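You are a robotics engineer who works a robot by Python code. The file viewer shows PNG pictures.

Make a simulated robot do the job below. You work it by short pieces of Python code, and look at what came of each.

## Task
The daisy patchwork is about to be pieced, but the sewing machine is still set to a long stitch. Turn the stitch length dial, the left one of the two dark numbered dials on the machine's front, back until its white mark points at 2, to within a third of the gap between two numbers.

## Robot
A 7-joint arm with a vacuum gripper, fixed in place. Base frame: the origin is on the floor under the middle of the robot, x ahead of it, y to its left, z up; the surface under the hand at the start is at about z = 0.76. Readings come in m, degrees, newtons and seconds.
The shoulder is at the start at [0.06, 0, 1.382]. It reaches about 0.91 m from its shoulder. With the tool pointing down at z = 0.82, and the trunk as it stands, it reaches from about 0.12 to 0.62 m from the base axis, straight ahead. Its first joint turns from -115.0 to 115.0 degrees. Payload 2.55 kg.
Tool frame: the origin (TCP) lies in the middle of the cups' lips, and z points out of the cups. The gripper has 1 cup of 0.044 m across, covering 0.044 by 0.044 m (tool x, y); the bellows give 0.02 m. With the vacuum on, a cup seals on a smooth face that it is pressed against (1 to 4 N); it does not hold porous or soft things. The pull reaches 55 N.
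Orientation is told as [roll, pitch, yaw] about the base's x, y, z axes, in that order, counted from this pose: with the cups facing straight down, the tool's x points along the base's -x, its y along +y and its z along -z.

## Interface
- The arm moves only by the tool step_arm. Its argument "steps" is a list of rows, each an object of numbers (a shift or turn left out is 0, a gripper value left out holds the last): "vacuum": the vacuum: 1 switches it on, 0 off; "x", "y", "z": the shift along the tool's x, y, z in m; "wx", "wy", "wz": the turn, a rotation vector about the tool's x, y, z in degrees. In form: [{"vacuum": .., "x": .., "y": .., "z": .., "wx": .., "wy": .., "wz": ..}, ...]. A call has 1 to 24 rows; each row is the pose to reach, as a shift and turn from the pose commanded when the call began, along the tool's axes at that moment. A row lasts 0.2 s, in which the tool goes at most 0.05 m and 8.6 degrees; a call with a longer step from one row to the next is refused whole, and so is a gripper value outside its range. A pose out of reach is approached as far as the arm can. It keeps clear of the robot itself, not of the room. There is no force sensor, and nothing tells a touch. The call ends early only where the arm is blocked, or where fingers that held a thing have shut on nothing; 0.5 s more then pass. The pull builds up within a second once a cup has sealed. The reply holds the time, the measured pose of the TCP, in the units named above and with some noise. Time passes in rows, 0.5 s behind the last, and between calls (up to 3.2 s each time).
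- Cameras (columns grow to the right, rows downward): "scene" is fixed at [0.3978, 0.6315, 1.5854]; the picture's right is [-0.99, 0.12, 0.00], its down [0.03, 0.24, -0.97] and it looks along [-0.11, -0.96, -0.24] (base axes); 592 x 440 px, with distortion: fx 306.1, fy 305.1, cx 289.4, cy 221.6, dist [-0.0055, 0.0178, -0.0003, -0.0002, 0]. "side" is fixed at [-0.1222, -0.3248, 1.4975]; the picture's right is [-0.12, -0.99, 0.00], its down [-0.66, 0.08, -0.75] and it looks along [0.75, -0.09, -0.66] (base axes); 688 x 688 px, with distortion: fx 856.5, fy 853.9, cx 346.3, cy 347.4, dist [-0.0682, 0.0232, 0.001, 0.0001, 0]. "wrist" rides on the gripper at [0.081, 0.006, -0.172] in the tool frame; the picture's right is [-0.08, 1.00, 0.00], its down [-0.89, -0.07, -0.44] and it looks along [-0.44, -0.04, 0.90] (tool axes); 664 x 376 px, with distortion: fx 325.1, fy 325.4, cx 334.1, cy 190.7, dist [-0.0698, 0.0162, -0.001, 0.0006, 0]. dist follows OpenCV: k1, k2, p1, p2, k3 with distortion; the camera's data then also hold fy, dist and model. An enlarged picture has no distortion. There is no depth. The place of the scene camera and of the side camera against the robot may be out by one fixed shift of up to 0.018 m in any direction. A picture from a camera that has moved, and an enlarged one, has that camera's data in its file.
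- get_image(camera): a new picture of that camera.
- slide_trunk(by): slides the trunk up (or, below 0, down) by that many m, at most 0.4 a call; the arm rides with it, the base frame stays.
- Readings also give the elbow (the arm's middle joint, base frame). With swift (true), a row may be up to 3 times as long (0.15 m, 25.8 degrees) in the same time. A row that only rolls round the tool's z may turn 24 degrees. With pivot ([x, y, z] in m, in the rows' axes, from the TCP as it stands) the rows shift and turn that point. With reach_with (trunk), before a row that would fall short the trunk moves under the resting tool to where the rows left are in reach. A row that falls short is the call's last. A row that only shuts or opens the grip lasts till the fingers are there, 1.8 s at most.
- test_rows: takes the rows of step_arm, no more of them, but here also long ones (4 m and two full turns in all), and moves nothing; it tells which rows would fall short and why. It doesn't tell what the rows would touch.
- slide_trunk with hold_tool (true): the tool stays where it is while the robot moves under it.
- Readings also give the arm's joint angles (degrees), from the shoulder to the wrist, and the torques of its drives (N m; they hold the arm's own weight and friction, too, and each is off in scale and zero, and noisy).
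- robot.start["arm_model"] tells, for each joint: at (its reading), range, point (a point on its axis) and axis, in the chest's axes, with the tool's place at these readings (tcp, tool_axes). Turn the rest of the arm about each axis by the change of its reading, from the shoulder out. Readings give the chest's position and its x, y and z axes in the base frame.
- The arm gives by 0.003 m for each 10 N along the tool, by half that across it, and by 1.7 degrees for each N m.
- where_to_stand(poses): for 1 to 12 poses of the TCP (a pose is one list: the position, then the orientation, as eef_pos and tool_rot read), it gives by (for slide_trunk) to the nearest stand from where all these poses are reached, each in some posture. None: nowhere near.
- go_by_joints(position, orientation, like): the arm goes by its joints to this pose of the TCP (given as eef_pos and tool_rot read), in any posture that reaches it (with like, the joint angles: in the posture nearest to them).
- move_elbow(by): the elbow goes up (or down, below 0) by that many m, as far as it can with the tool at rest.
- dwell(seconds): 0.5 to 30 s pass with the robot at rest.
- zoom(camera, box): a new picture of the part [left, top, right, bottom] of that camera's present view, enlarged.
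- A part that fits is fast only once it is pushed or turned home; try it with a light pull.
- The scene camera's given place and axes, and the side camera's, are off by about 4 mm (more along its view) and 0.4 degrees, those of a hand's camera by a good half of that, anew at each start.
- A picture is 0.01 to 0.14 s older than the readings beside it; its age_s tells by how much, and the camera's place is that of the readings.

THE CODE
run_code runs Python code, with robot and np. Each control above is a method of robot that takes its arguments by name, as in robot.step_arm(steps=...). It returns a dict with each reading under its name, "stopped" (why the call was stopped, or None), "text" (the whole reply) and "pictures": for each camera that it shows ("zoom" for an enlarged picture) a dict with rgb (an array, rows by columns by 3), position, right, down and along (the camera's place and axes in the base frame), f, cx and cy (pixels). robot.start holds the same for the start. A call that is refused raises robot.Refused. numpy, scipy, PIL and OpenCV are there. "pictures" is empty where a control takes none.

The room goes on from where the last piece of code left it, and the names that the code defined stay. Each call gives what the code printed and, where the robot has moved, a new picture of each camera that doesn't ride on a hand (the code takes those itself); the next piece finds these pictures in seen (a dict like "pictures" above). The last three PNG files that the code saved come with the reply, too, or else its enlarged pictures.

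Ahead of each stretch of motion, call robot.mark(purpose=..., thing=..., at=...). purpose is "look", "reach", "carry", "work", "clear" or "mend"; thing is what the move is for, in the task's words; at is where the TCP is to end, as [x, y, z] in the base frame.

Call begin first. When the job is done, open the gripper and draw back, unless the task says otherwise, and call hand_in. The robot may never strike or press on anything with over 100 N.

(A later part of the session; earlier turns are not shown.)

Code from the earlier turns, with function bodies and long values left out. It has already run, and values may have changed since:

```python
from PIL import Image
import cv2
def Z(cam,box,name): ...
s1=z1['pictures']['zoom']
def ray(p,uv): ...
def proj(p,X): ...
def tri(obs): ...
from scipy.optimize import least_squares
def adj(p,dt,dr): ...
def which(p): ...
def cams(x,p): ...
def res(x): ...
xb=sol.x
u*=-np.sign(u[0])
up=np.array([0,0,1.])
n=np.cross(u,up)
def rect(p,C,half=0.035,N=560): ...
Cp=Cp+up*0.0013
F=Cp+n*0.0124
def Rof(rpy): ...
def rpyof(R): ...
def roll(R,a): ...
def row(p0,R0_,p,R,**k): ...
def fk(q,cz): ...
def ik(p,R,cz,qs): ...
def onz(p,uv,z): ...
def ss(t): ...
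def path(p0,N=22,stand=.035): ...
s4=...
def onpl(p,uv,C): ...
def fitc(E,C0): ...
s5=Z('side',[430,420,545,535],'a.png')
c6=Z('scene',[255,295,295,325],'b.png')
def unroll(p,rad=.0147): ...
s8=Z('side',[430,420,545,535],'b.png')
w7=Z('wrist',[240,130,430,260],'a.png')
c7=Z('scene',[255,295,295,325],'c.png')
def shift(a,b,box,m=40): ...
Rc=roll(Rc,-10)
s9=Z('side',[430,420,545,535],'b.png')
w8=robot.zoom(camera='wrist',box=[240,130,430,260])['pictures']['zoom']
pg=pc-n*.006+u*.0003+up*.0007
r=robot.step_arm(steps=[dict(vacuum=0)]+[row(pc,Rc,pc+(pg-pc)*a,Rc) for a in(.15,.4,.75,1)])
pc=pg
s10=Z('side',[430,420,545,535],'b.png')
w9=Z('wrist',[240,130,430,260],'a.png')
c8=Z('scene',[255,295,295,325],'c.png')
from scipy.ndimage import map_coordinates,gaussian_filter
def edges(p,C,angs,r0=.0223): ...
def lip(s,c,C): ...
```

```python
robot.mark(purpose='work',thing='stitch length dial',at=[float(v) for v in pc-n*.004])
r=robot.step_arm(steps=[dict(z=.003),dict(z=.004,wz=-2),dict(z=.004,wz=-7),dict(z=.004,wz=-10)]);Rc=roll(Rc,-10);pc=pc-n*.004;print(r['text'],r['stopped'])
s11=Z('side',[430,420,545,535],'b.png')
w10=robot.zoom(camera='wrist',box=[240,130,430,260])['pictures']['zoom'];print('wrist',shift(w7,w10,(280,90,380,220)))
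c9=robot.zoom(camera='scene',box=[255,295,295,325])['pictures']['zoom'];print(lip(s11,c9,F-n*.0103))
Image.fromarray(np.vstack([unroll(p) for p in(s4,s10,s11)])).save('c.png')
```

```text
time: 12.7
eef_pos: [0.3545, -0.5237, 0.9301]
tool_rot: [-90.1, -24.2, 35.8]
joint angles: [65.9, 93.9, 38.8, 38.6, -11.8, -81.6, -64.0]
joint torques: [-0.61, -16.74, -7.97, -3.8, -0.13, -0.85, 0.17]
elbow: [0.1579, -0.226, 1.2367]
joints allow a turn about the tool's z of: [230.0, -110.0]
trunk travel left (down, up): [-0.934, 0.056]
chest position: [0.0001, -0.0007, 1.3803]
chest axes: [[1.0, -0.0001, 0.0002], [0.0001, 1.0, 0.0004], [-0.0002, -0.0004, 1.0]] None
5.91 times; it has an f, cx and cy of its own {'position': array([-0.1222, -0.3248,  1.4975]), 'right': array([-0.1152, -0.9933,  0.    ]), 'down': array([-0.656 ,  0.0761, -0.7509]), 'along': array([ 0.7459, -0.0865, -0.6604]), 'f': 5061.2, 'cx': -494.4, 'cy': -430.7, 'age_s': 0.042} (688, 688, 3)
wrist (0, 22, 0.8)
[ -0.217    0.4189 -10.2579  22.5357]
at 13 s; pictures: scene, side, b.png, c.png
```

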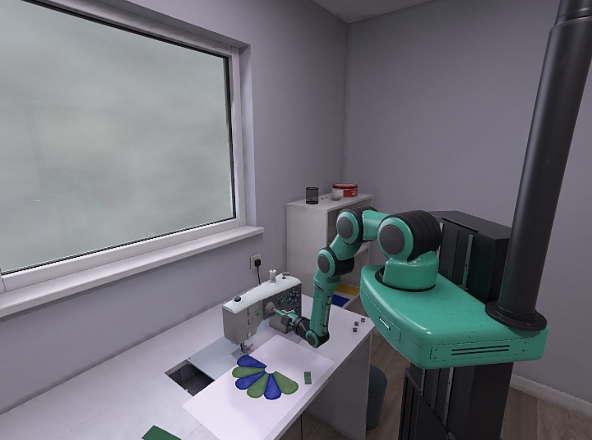

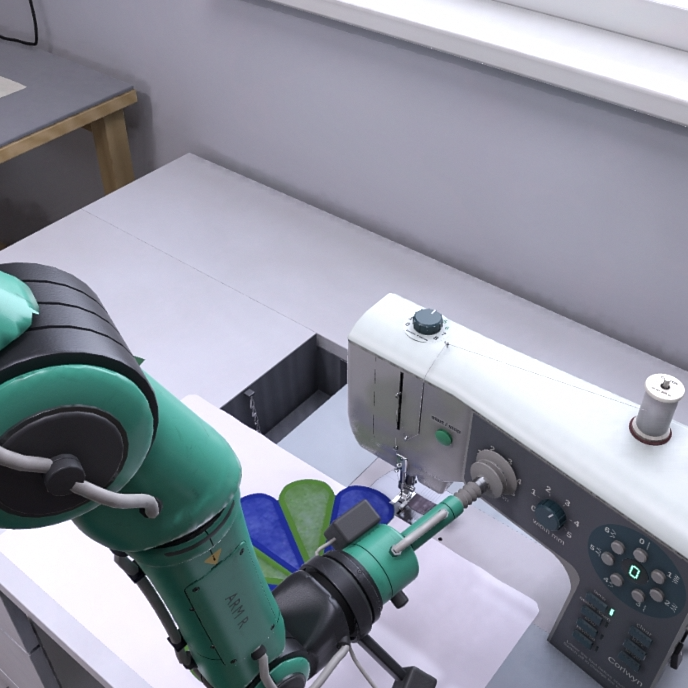

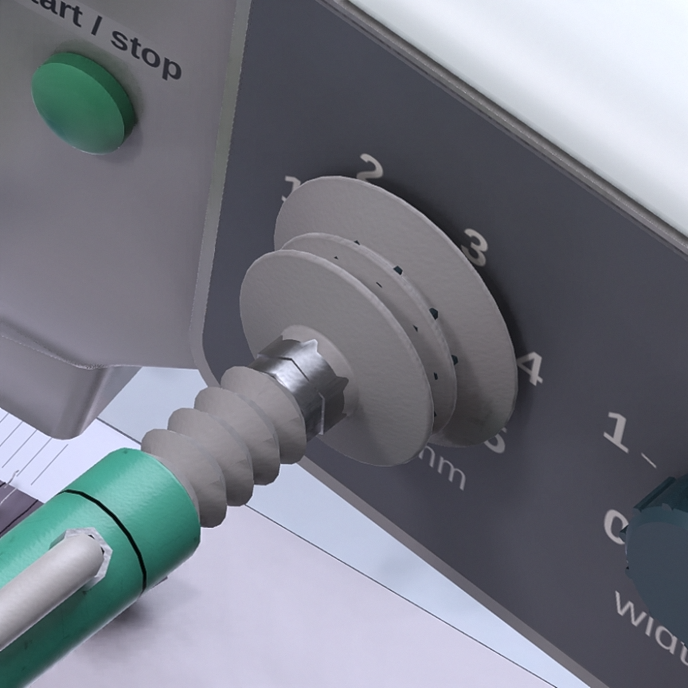

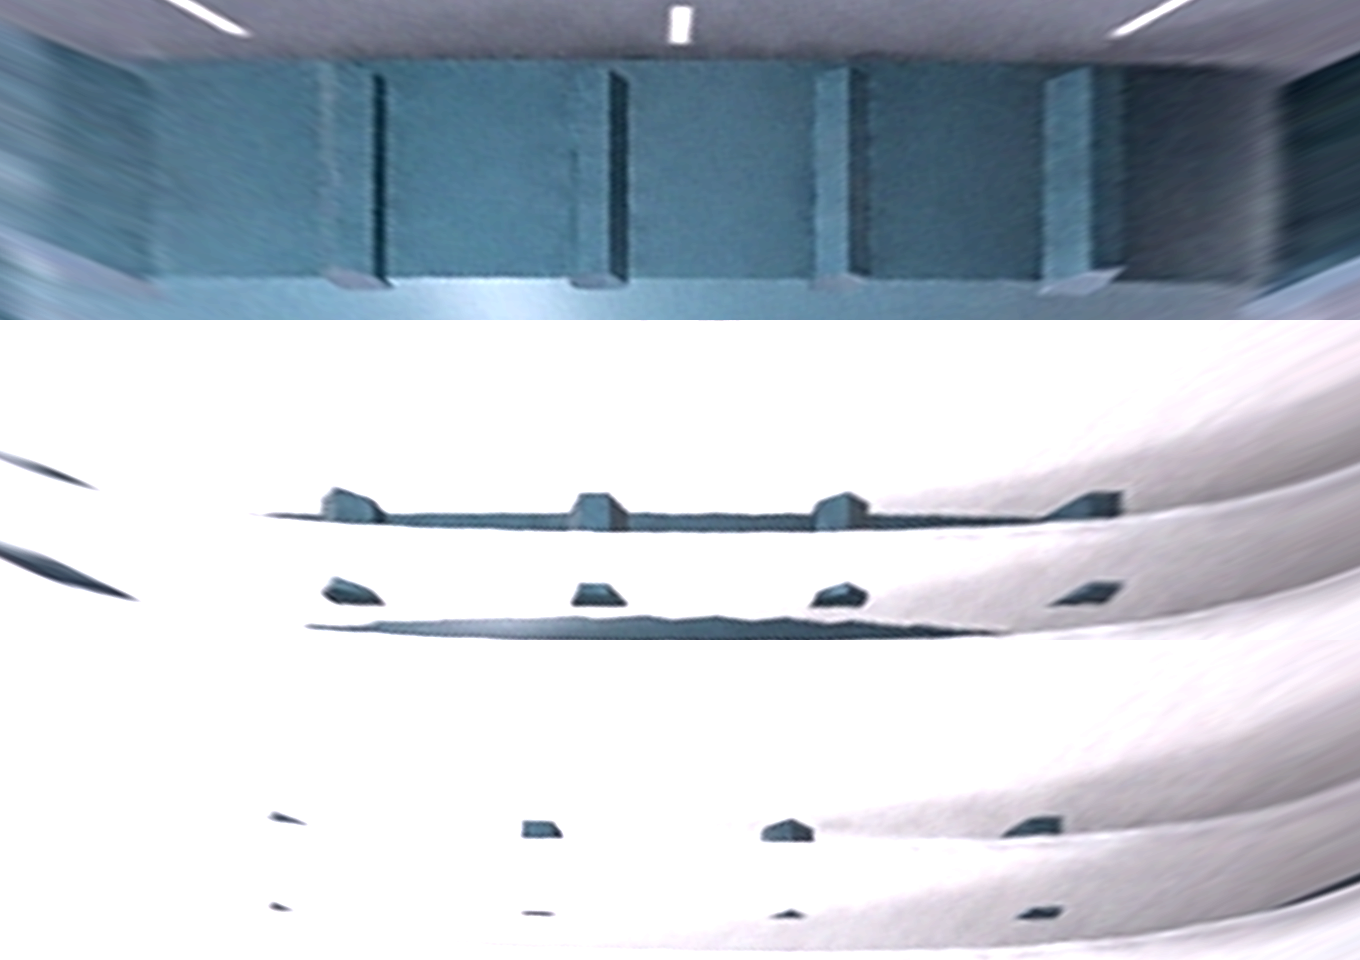

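```python
pg=pc-n*.005-up*.0007
robot.mark(purpose='work',thing='stitch length dial',at=[float(v) for v in pg])
r=robot.step_arm(steps=[row(pc,Rc,pc+(pg-pc)*f,roll(Rc,a)) for f,a in((.6,0),(1,-3),(1,-9),(1,-16),(1,-22),(1,-25))]);Rc=roll(Rc,-25);pc=pg;print(r['text'],r['stopped'])
s12=Z('side',[430,420,545,535],'b.png')
w11=robot.zoom(camera='wrist',box=[240,130,430,260])['pictures']['zoom'];print('wrist',shift(w10,w11,(280,90,380,220)))
c10=robot.zoom(camera='scene',box=[255,295,295,325])['pictures']['zoom'];print(lip(s12,c10,F-n*.0103))
Image.fromarray(np.vstack([unroll(p) for p in(s10,s11,s12)])).save('c.png')
```

```text
time: 14.3
eef_pos: [0.3563, -0.5265, 0.9321]
tool_rot: [-90.0, 0.8, 35.8]
joint angles: [65.8, 94.1, 38.9, 37.3, -11.9, -80.4, -88.8]
joint torques: [-0.74, -15.83, -8.0, -4.06, -0.31, -0.56, 0.13]
elbow: [0.1645, -0.2228, 1.2384]
joints allow a turn about the tool's z of: [260.0, -80.0]
trunk travel left (down, up): [-0.934, 0.056]
chest position: [-0.0012, -0.0003, 1.3803]
chest axes: [[1.0, 0.0, 0.0003], [0.0, 1.0, 0.0001], [-0.0003, -0.0001, 1.0]] None
5.91 times; it has an f, cx and cy of its own {'position': array([-0.1222, -0.3248,  1.4975]), 'right': array([-0.1152, -0.9933,  0.    ]), 'down': array([-0.656 ,  0.0761, -0.7509]), 'along': array([ 0.7459, -0.0865, -0.6604]), 'f': 5061.2, 'cx': -494.4, 'cy': -430.7, 'age_s': 0.047} (688, 688, 3)
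wrist (6, 12, 0.8)
[ -0.2336   0.2962 -10.2841  22.5901]
at 14 s; pictures: scene, side, b.png, c.png
```

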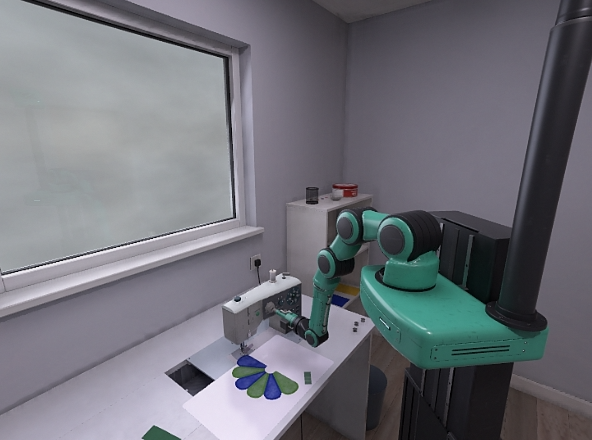

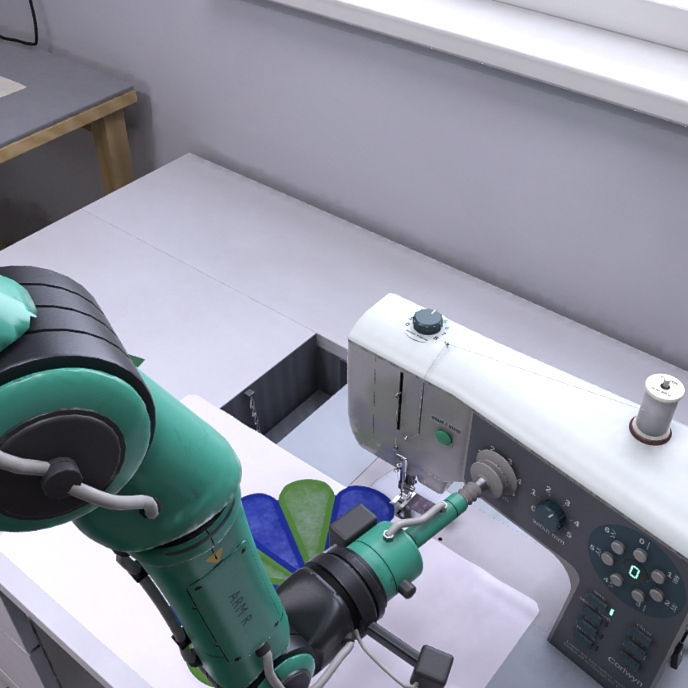

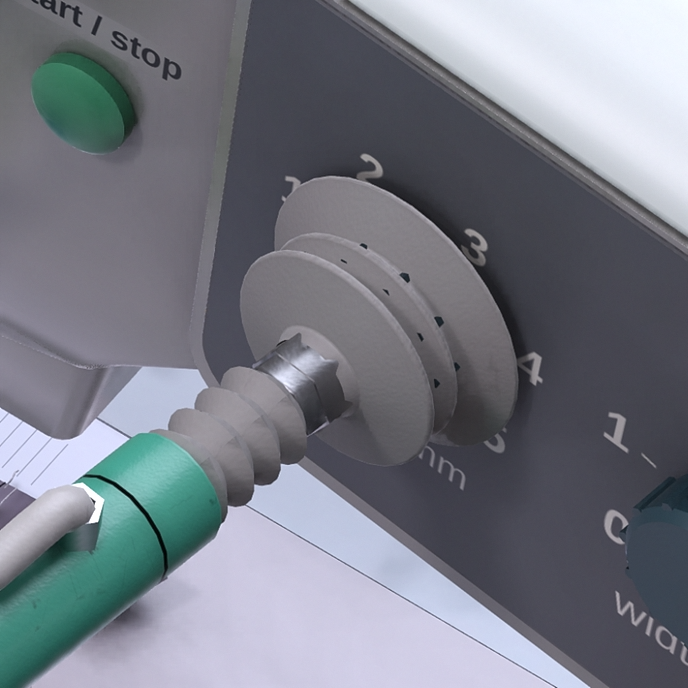

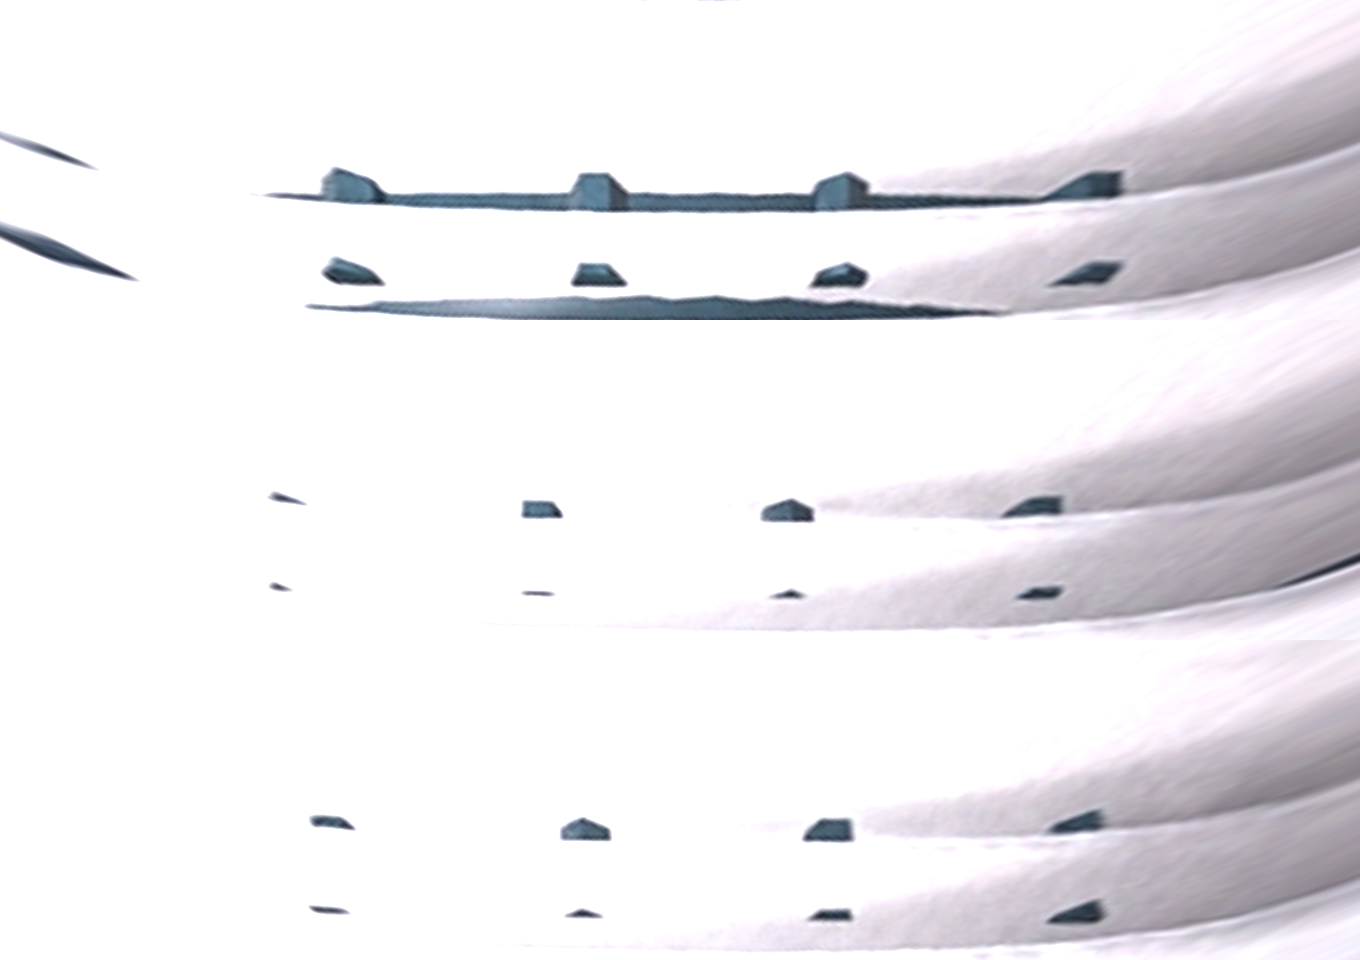

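```python
robot.mark(purpose='work',thing='stitch length dial',at=[float(v) for v in pc])
r=robot.step_arm(steps=[dict(wz=a) for a in(-3,-9,-16,-23.5,-31,-38.5,-46,-53,-60,-66,-69)]);Rc=roll(Rc,-69);print(r['text'],r['stopped'])
s13=Z('side',[430,420,545,535],'b.png')
c11=robot.zoom(camera='scene',box=[255,295,295,325])['pictures']['zoom'];print(lip(s13,c11,F-n*.0103))
Image.fromarray(np.vstack([unroll(p) for p in(s10,s12,s13)])).save('c.png')
```

```text
time: 16.8
eef_pos: [0.3564, -0.5265, 0.9316]
tool_rot: [-89.5, 70.0, 36.5]
joint angles: [65.9, 93.6, 41.1, 34.9, -12.1, -79.6, -157.9]
joint torques: [-0.39, -16.59, -7.47, -3.79, -0.23, -0.65, 0.17]
elbow: [0.158, -0.222, 1.2356]
joints allow a turn about the tool's z of: [330.0, -10.0]
trunk travel left (down, up): [-0.934, 0.056]
chest position: [-0.0013, -0.0004, 1.3803]
chest axes: [[1.0, -0.0001, 0.0003], [0.0001, 1.0, 0.0002], [-0.0003, -0.0002, 1.0]] None
5.91 times; it has an f, cx and cy of its own {'position': array([-0.1222, -0.3248,  1.4975]), 'right': array([-0.1152, -0.9933,  0.    ]), 'down': array([-0.656 ,  0.0761, -0.7509]), 'along': array([ 0.7459, -0.0865, -0.6604]), 'f': 5061.2, 'cx': -494.4, 'cy': -430.7, 'age_s': 0.053} (688, 688, 3)
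[ -0.2118  -0.1501 -10.2716  22.5722]
at 17 s; pictures: scene, side, b.png, c.png
```

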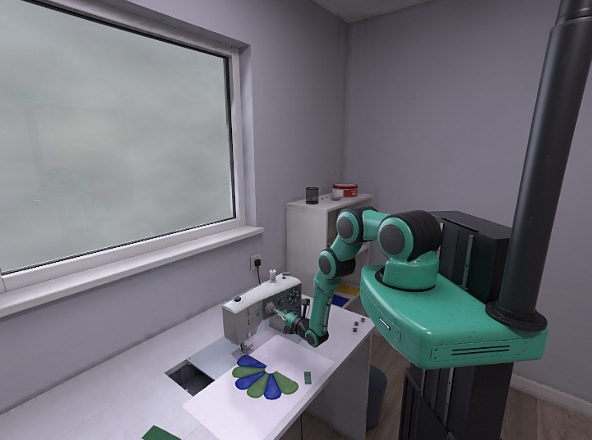

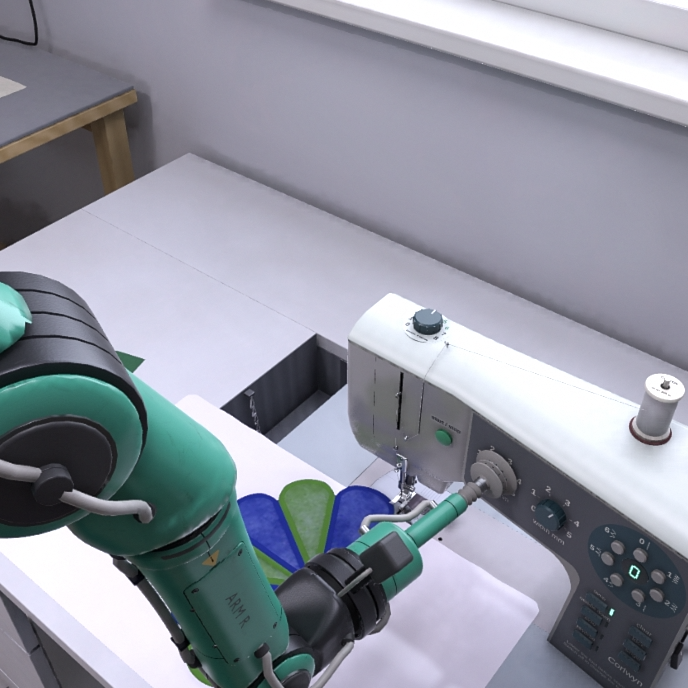

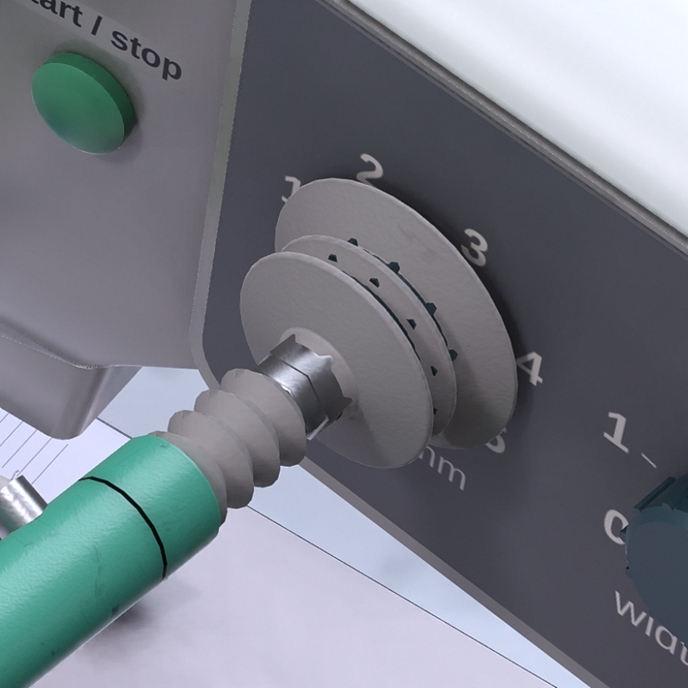

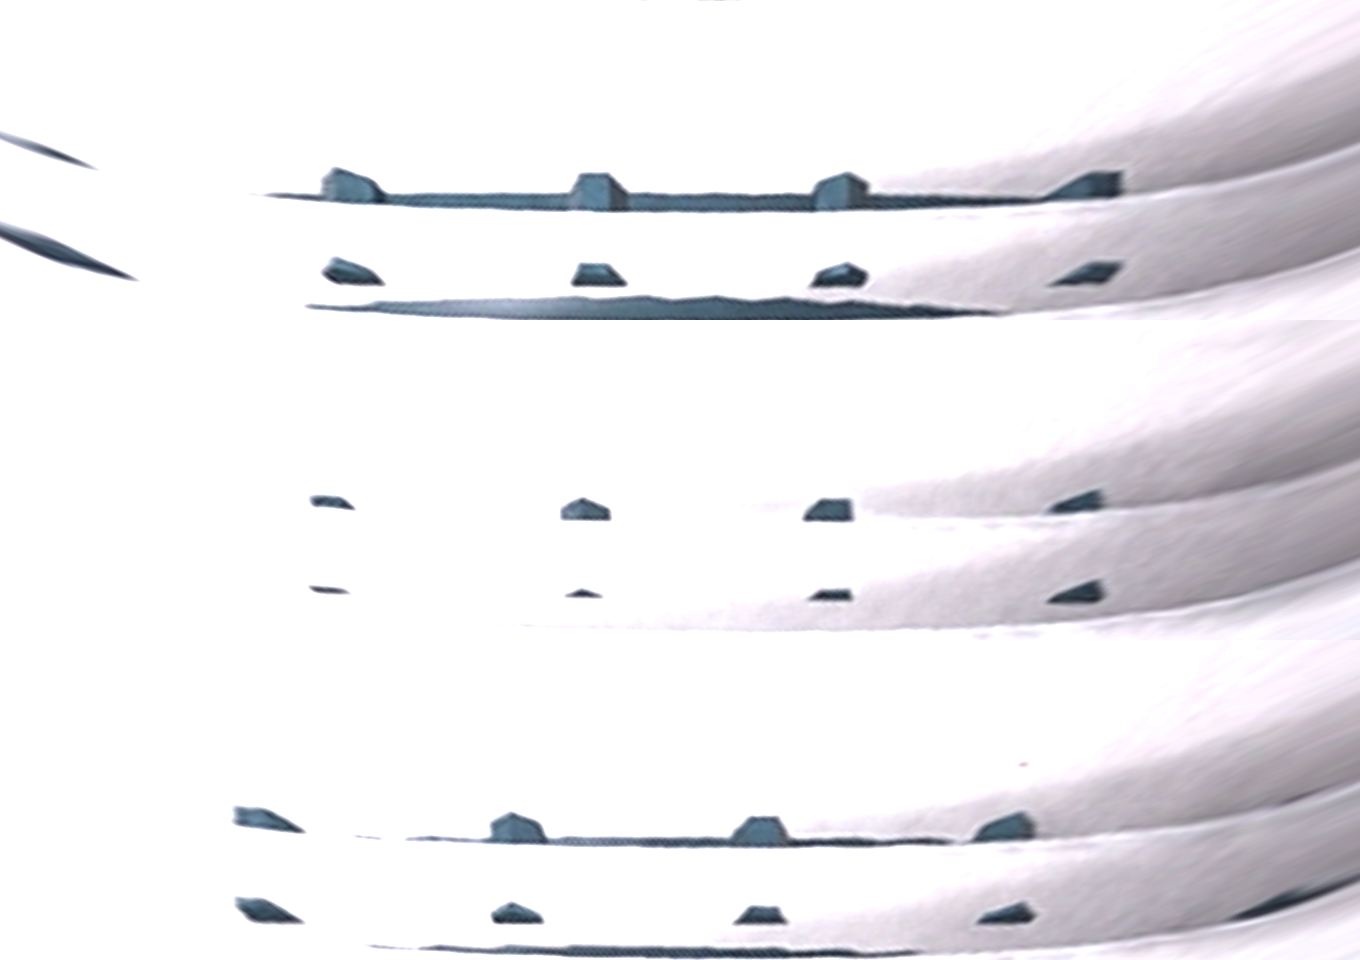

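```python
rows=[dict(z=-d,vacuum=0) for d in(.005,.014,.026,.045,.07,.092,.105,.11)]
t=robot.test_rows(steps=rows)['text'];print(t)
if 'every row' in t:
    pg=pc+n*.11
    robot.mark(purpose='clear',thing='stitch length dial',at=[float(v) for v in pg])
    r=robot.step_arm(steps=rows);pc=pg;print(r['text'],r['stopped'])
    s14=Z('side',[460,425,590,555],'a.png')
    c12=Z('scene',[255,285,309,325],'b.png')
    l=[]
    for p in(s14,c12):
        for C in(Cp,F):
            im=rect(cams(xb,p),C,N=420).copy();a=np.radians(-25)
            for rr in range(0,200,12): cv2.circle(im,(int(round(210+rr*np.sin(a))),int(round(210-rr*np.cos(a)))),1,(255,0,0),-1)
            l.append(im)
    Image.fromarray(np.vstack([np.hstack(l[:2]),np.hstack(l[2:])])).save('c.png')
    for p in(s1,s14):
        g=rect(cams(xb,p),F,N=420).mean(2);yy,xx=np.mgrid[:420,:420]-210;mk=(g>140)&(np.hypot(xx,yy)<78)
        a=np.degrees(np.arctan2(xx[mk].mean(),-yy[mk].mean()));print(a,'reads',2.5+a/50)
```

```text
every row is in reach
time: 18.8
eef_pos: [0.2934, -0.4392, 0.9289]
tool_rot: [-89.3, 70.1, 36.7]
joint angles: [71.6, 85.4, 55.5, 45.2, -17.8, -95.6, -162.0]
joint torques: [0.72, -13.12, -3.97, -1.44, -0.22, -0.83, 0.2]
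elbow: [0.13, -0.2162, 1.2472]
joints allow a turn about the tool's z of: [330.0, -10.0]
trunk travel left (down, up): [-0.934, 0.056]
chest position: [-0.001, -0.0007, 1.3802]
chest axes: [[1.0, 0.0, 0.0001], [0.0, 1.0, 0.0004], [-0.0001, -0.0004, 1.0]] None
5.21 times; it has an f, cx and cy of its own {'position': array([-0.1222, -0.3248,  1.4975]), 'right': array([-0.1152, -0.9933,  0.    ]), 'down': array([-0.656 ,  0.0761, -0.7509]), 'along': array([ 0.7459, -0.0865, -0.6604]), 'f': 4463.1, 'cx': -593.2, 'cy': -406.1, 'age_s': 0.025} (688, 688, 3)
10.95 times; it has an f, cx and cy of its own {'position': array([0.3978, 0.6315, 1.5854]), 'right': array([-0.993,  0.118,  0.   ]), 'down': array([ 0.0285,  0.2402, -0.9703]), 'along': array([-0.1145, -0.9635, -0.2419]), 'f': 3351.6, 'cx': 376.9, 'cy': -694.4, 'age_s': 0.031} (444, 592, 3)
76.09719161013768 reads 4.021943832202753
-27.09490544871134 reads 1.9581018910257733
at 19 s; pictures: scene, side, a.png, b.png, c.png
```

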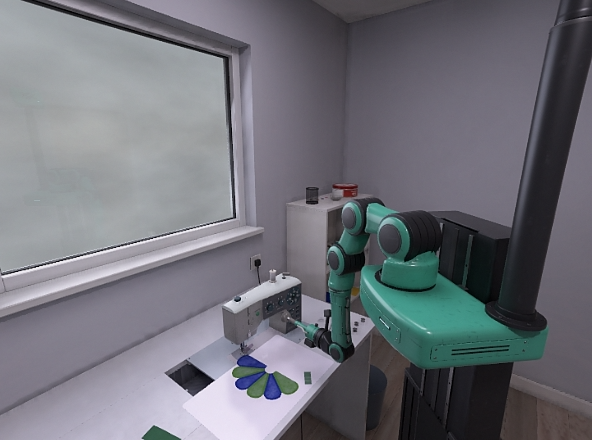

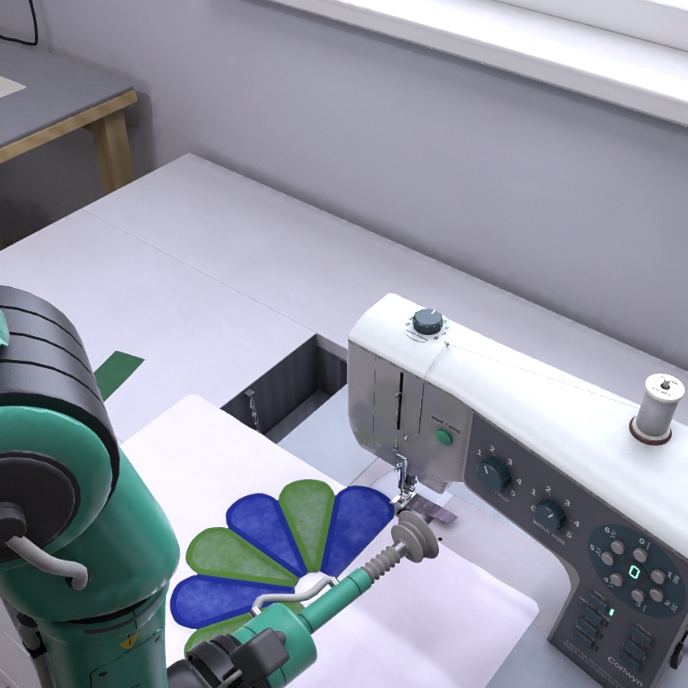

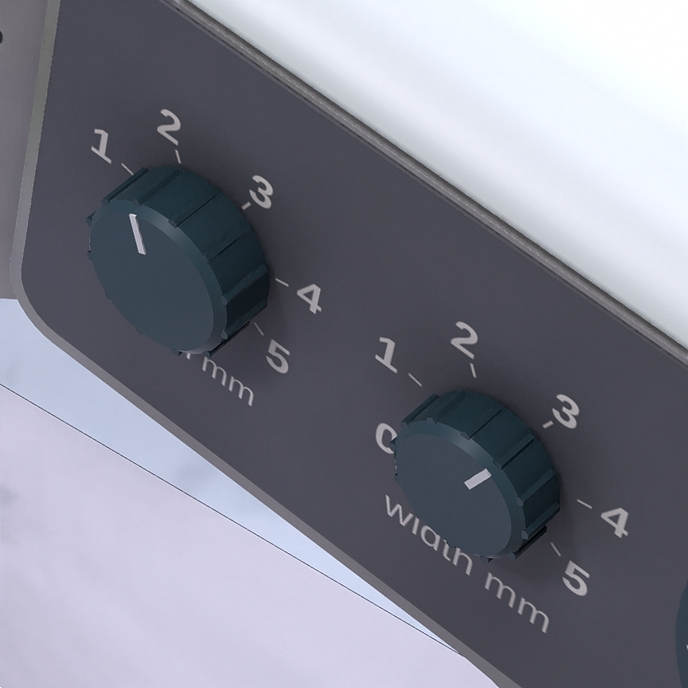

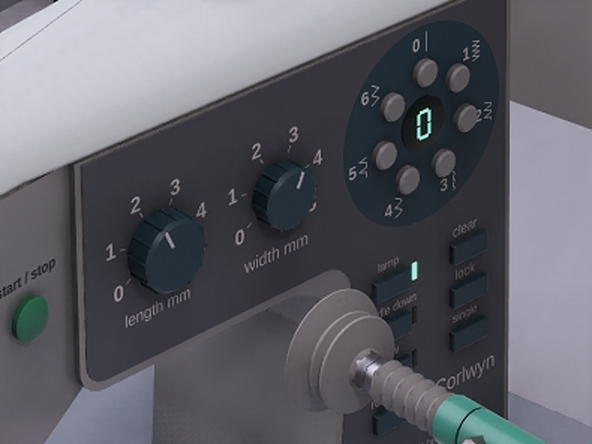

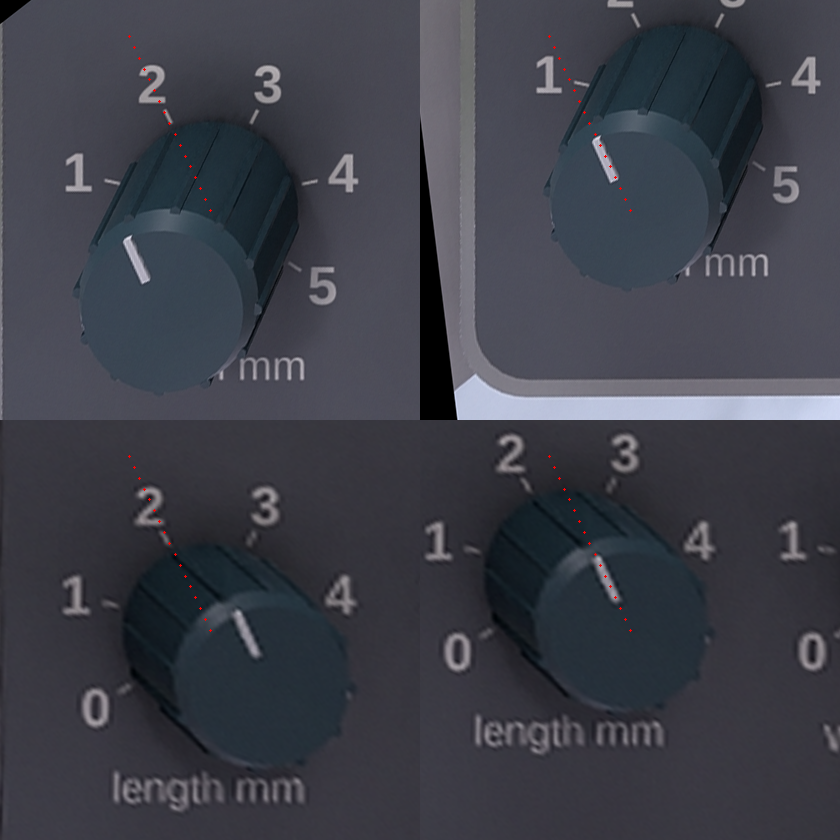

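Request:
hand_in()

```text
Handed in.
```

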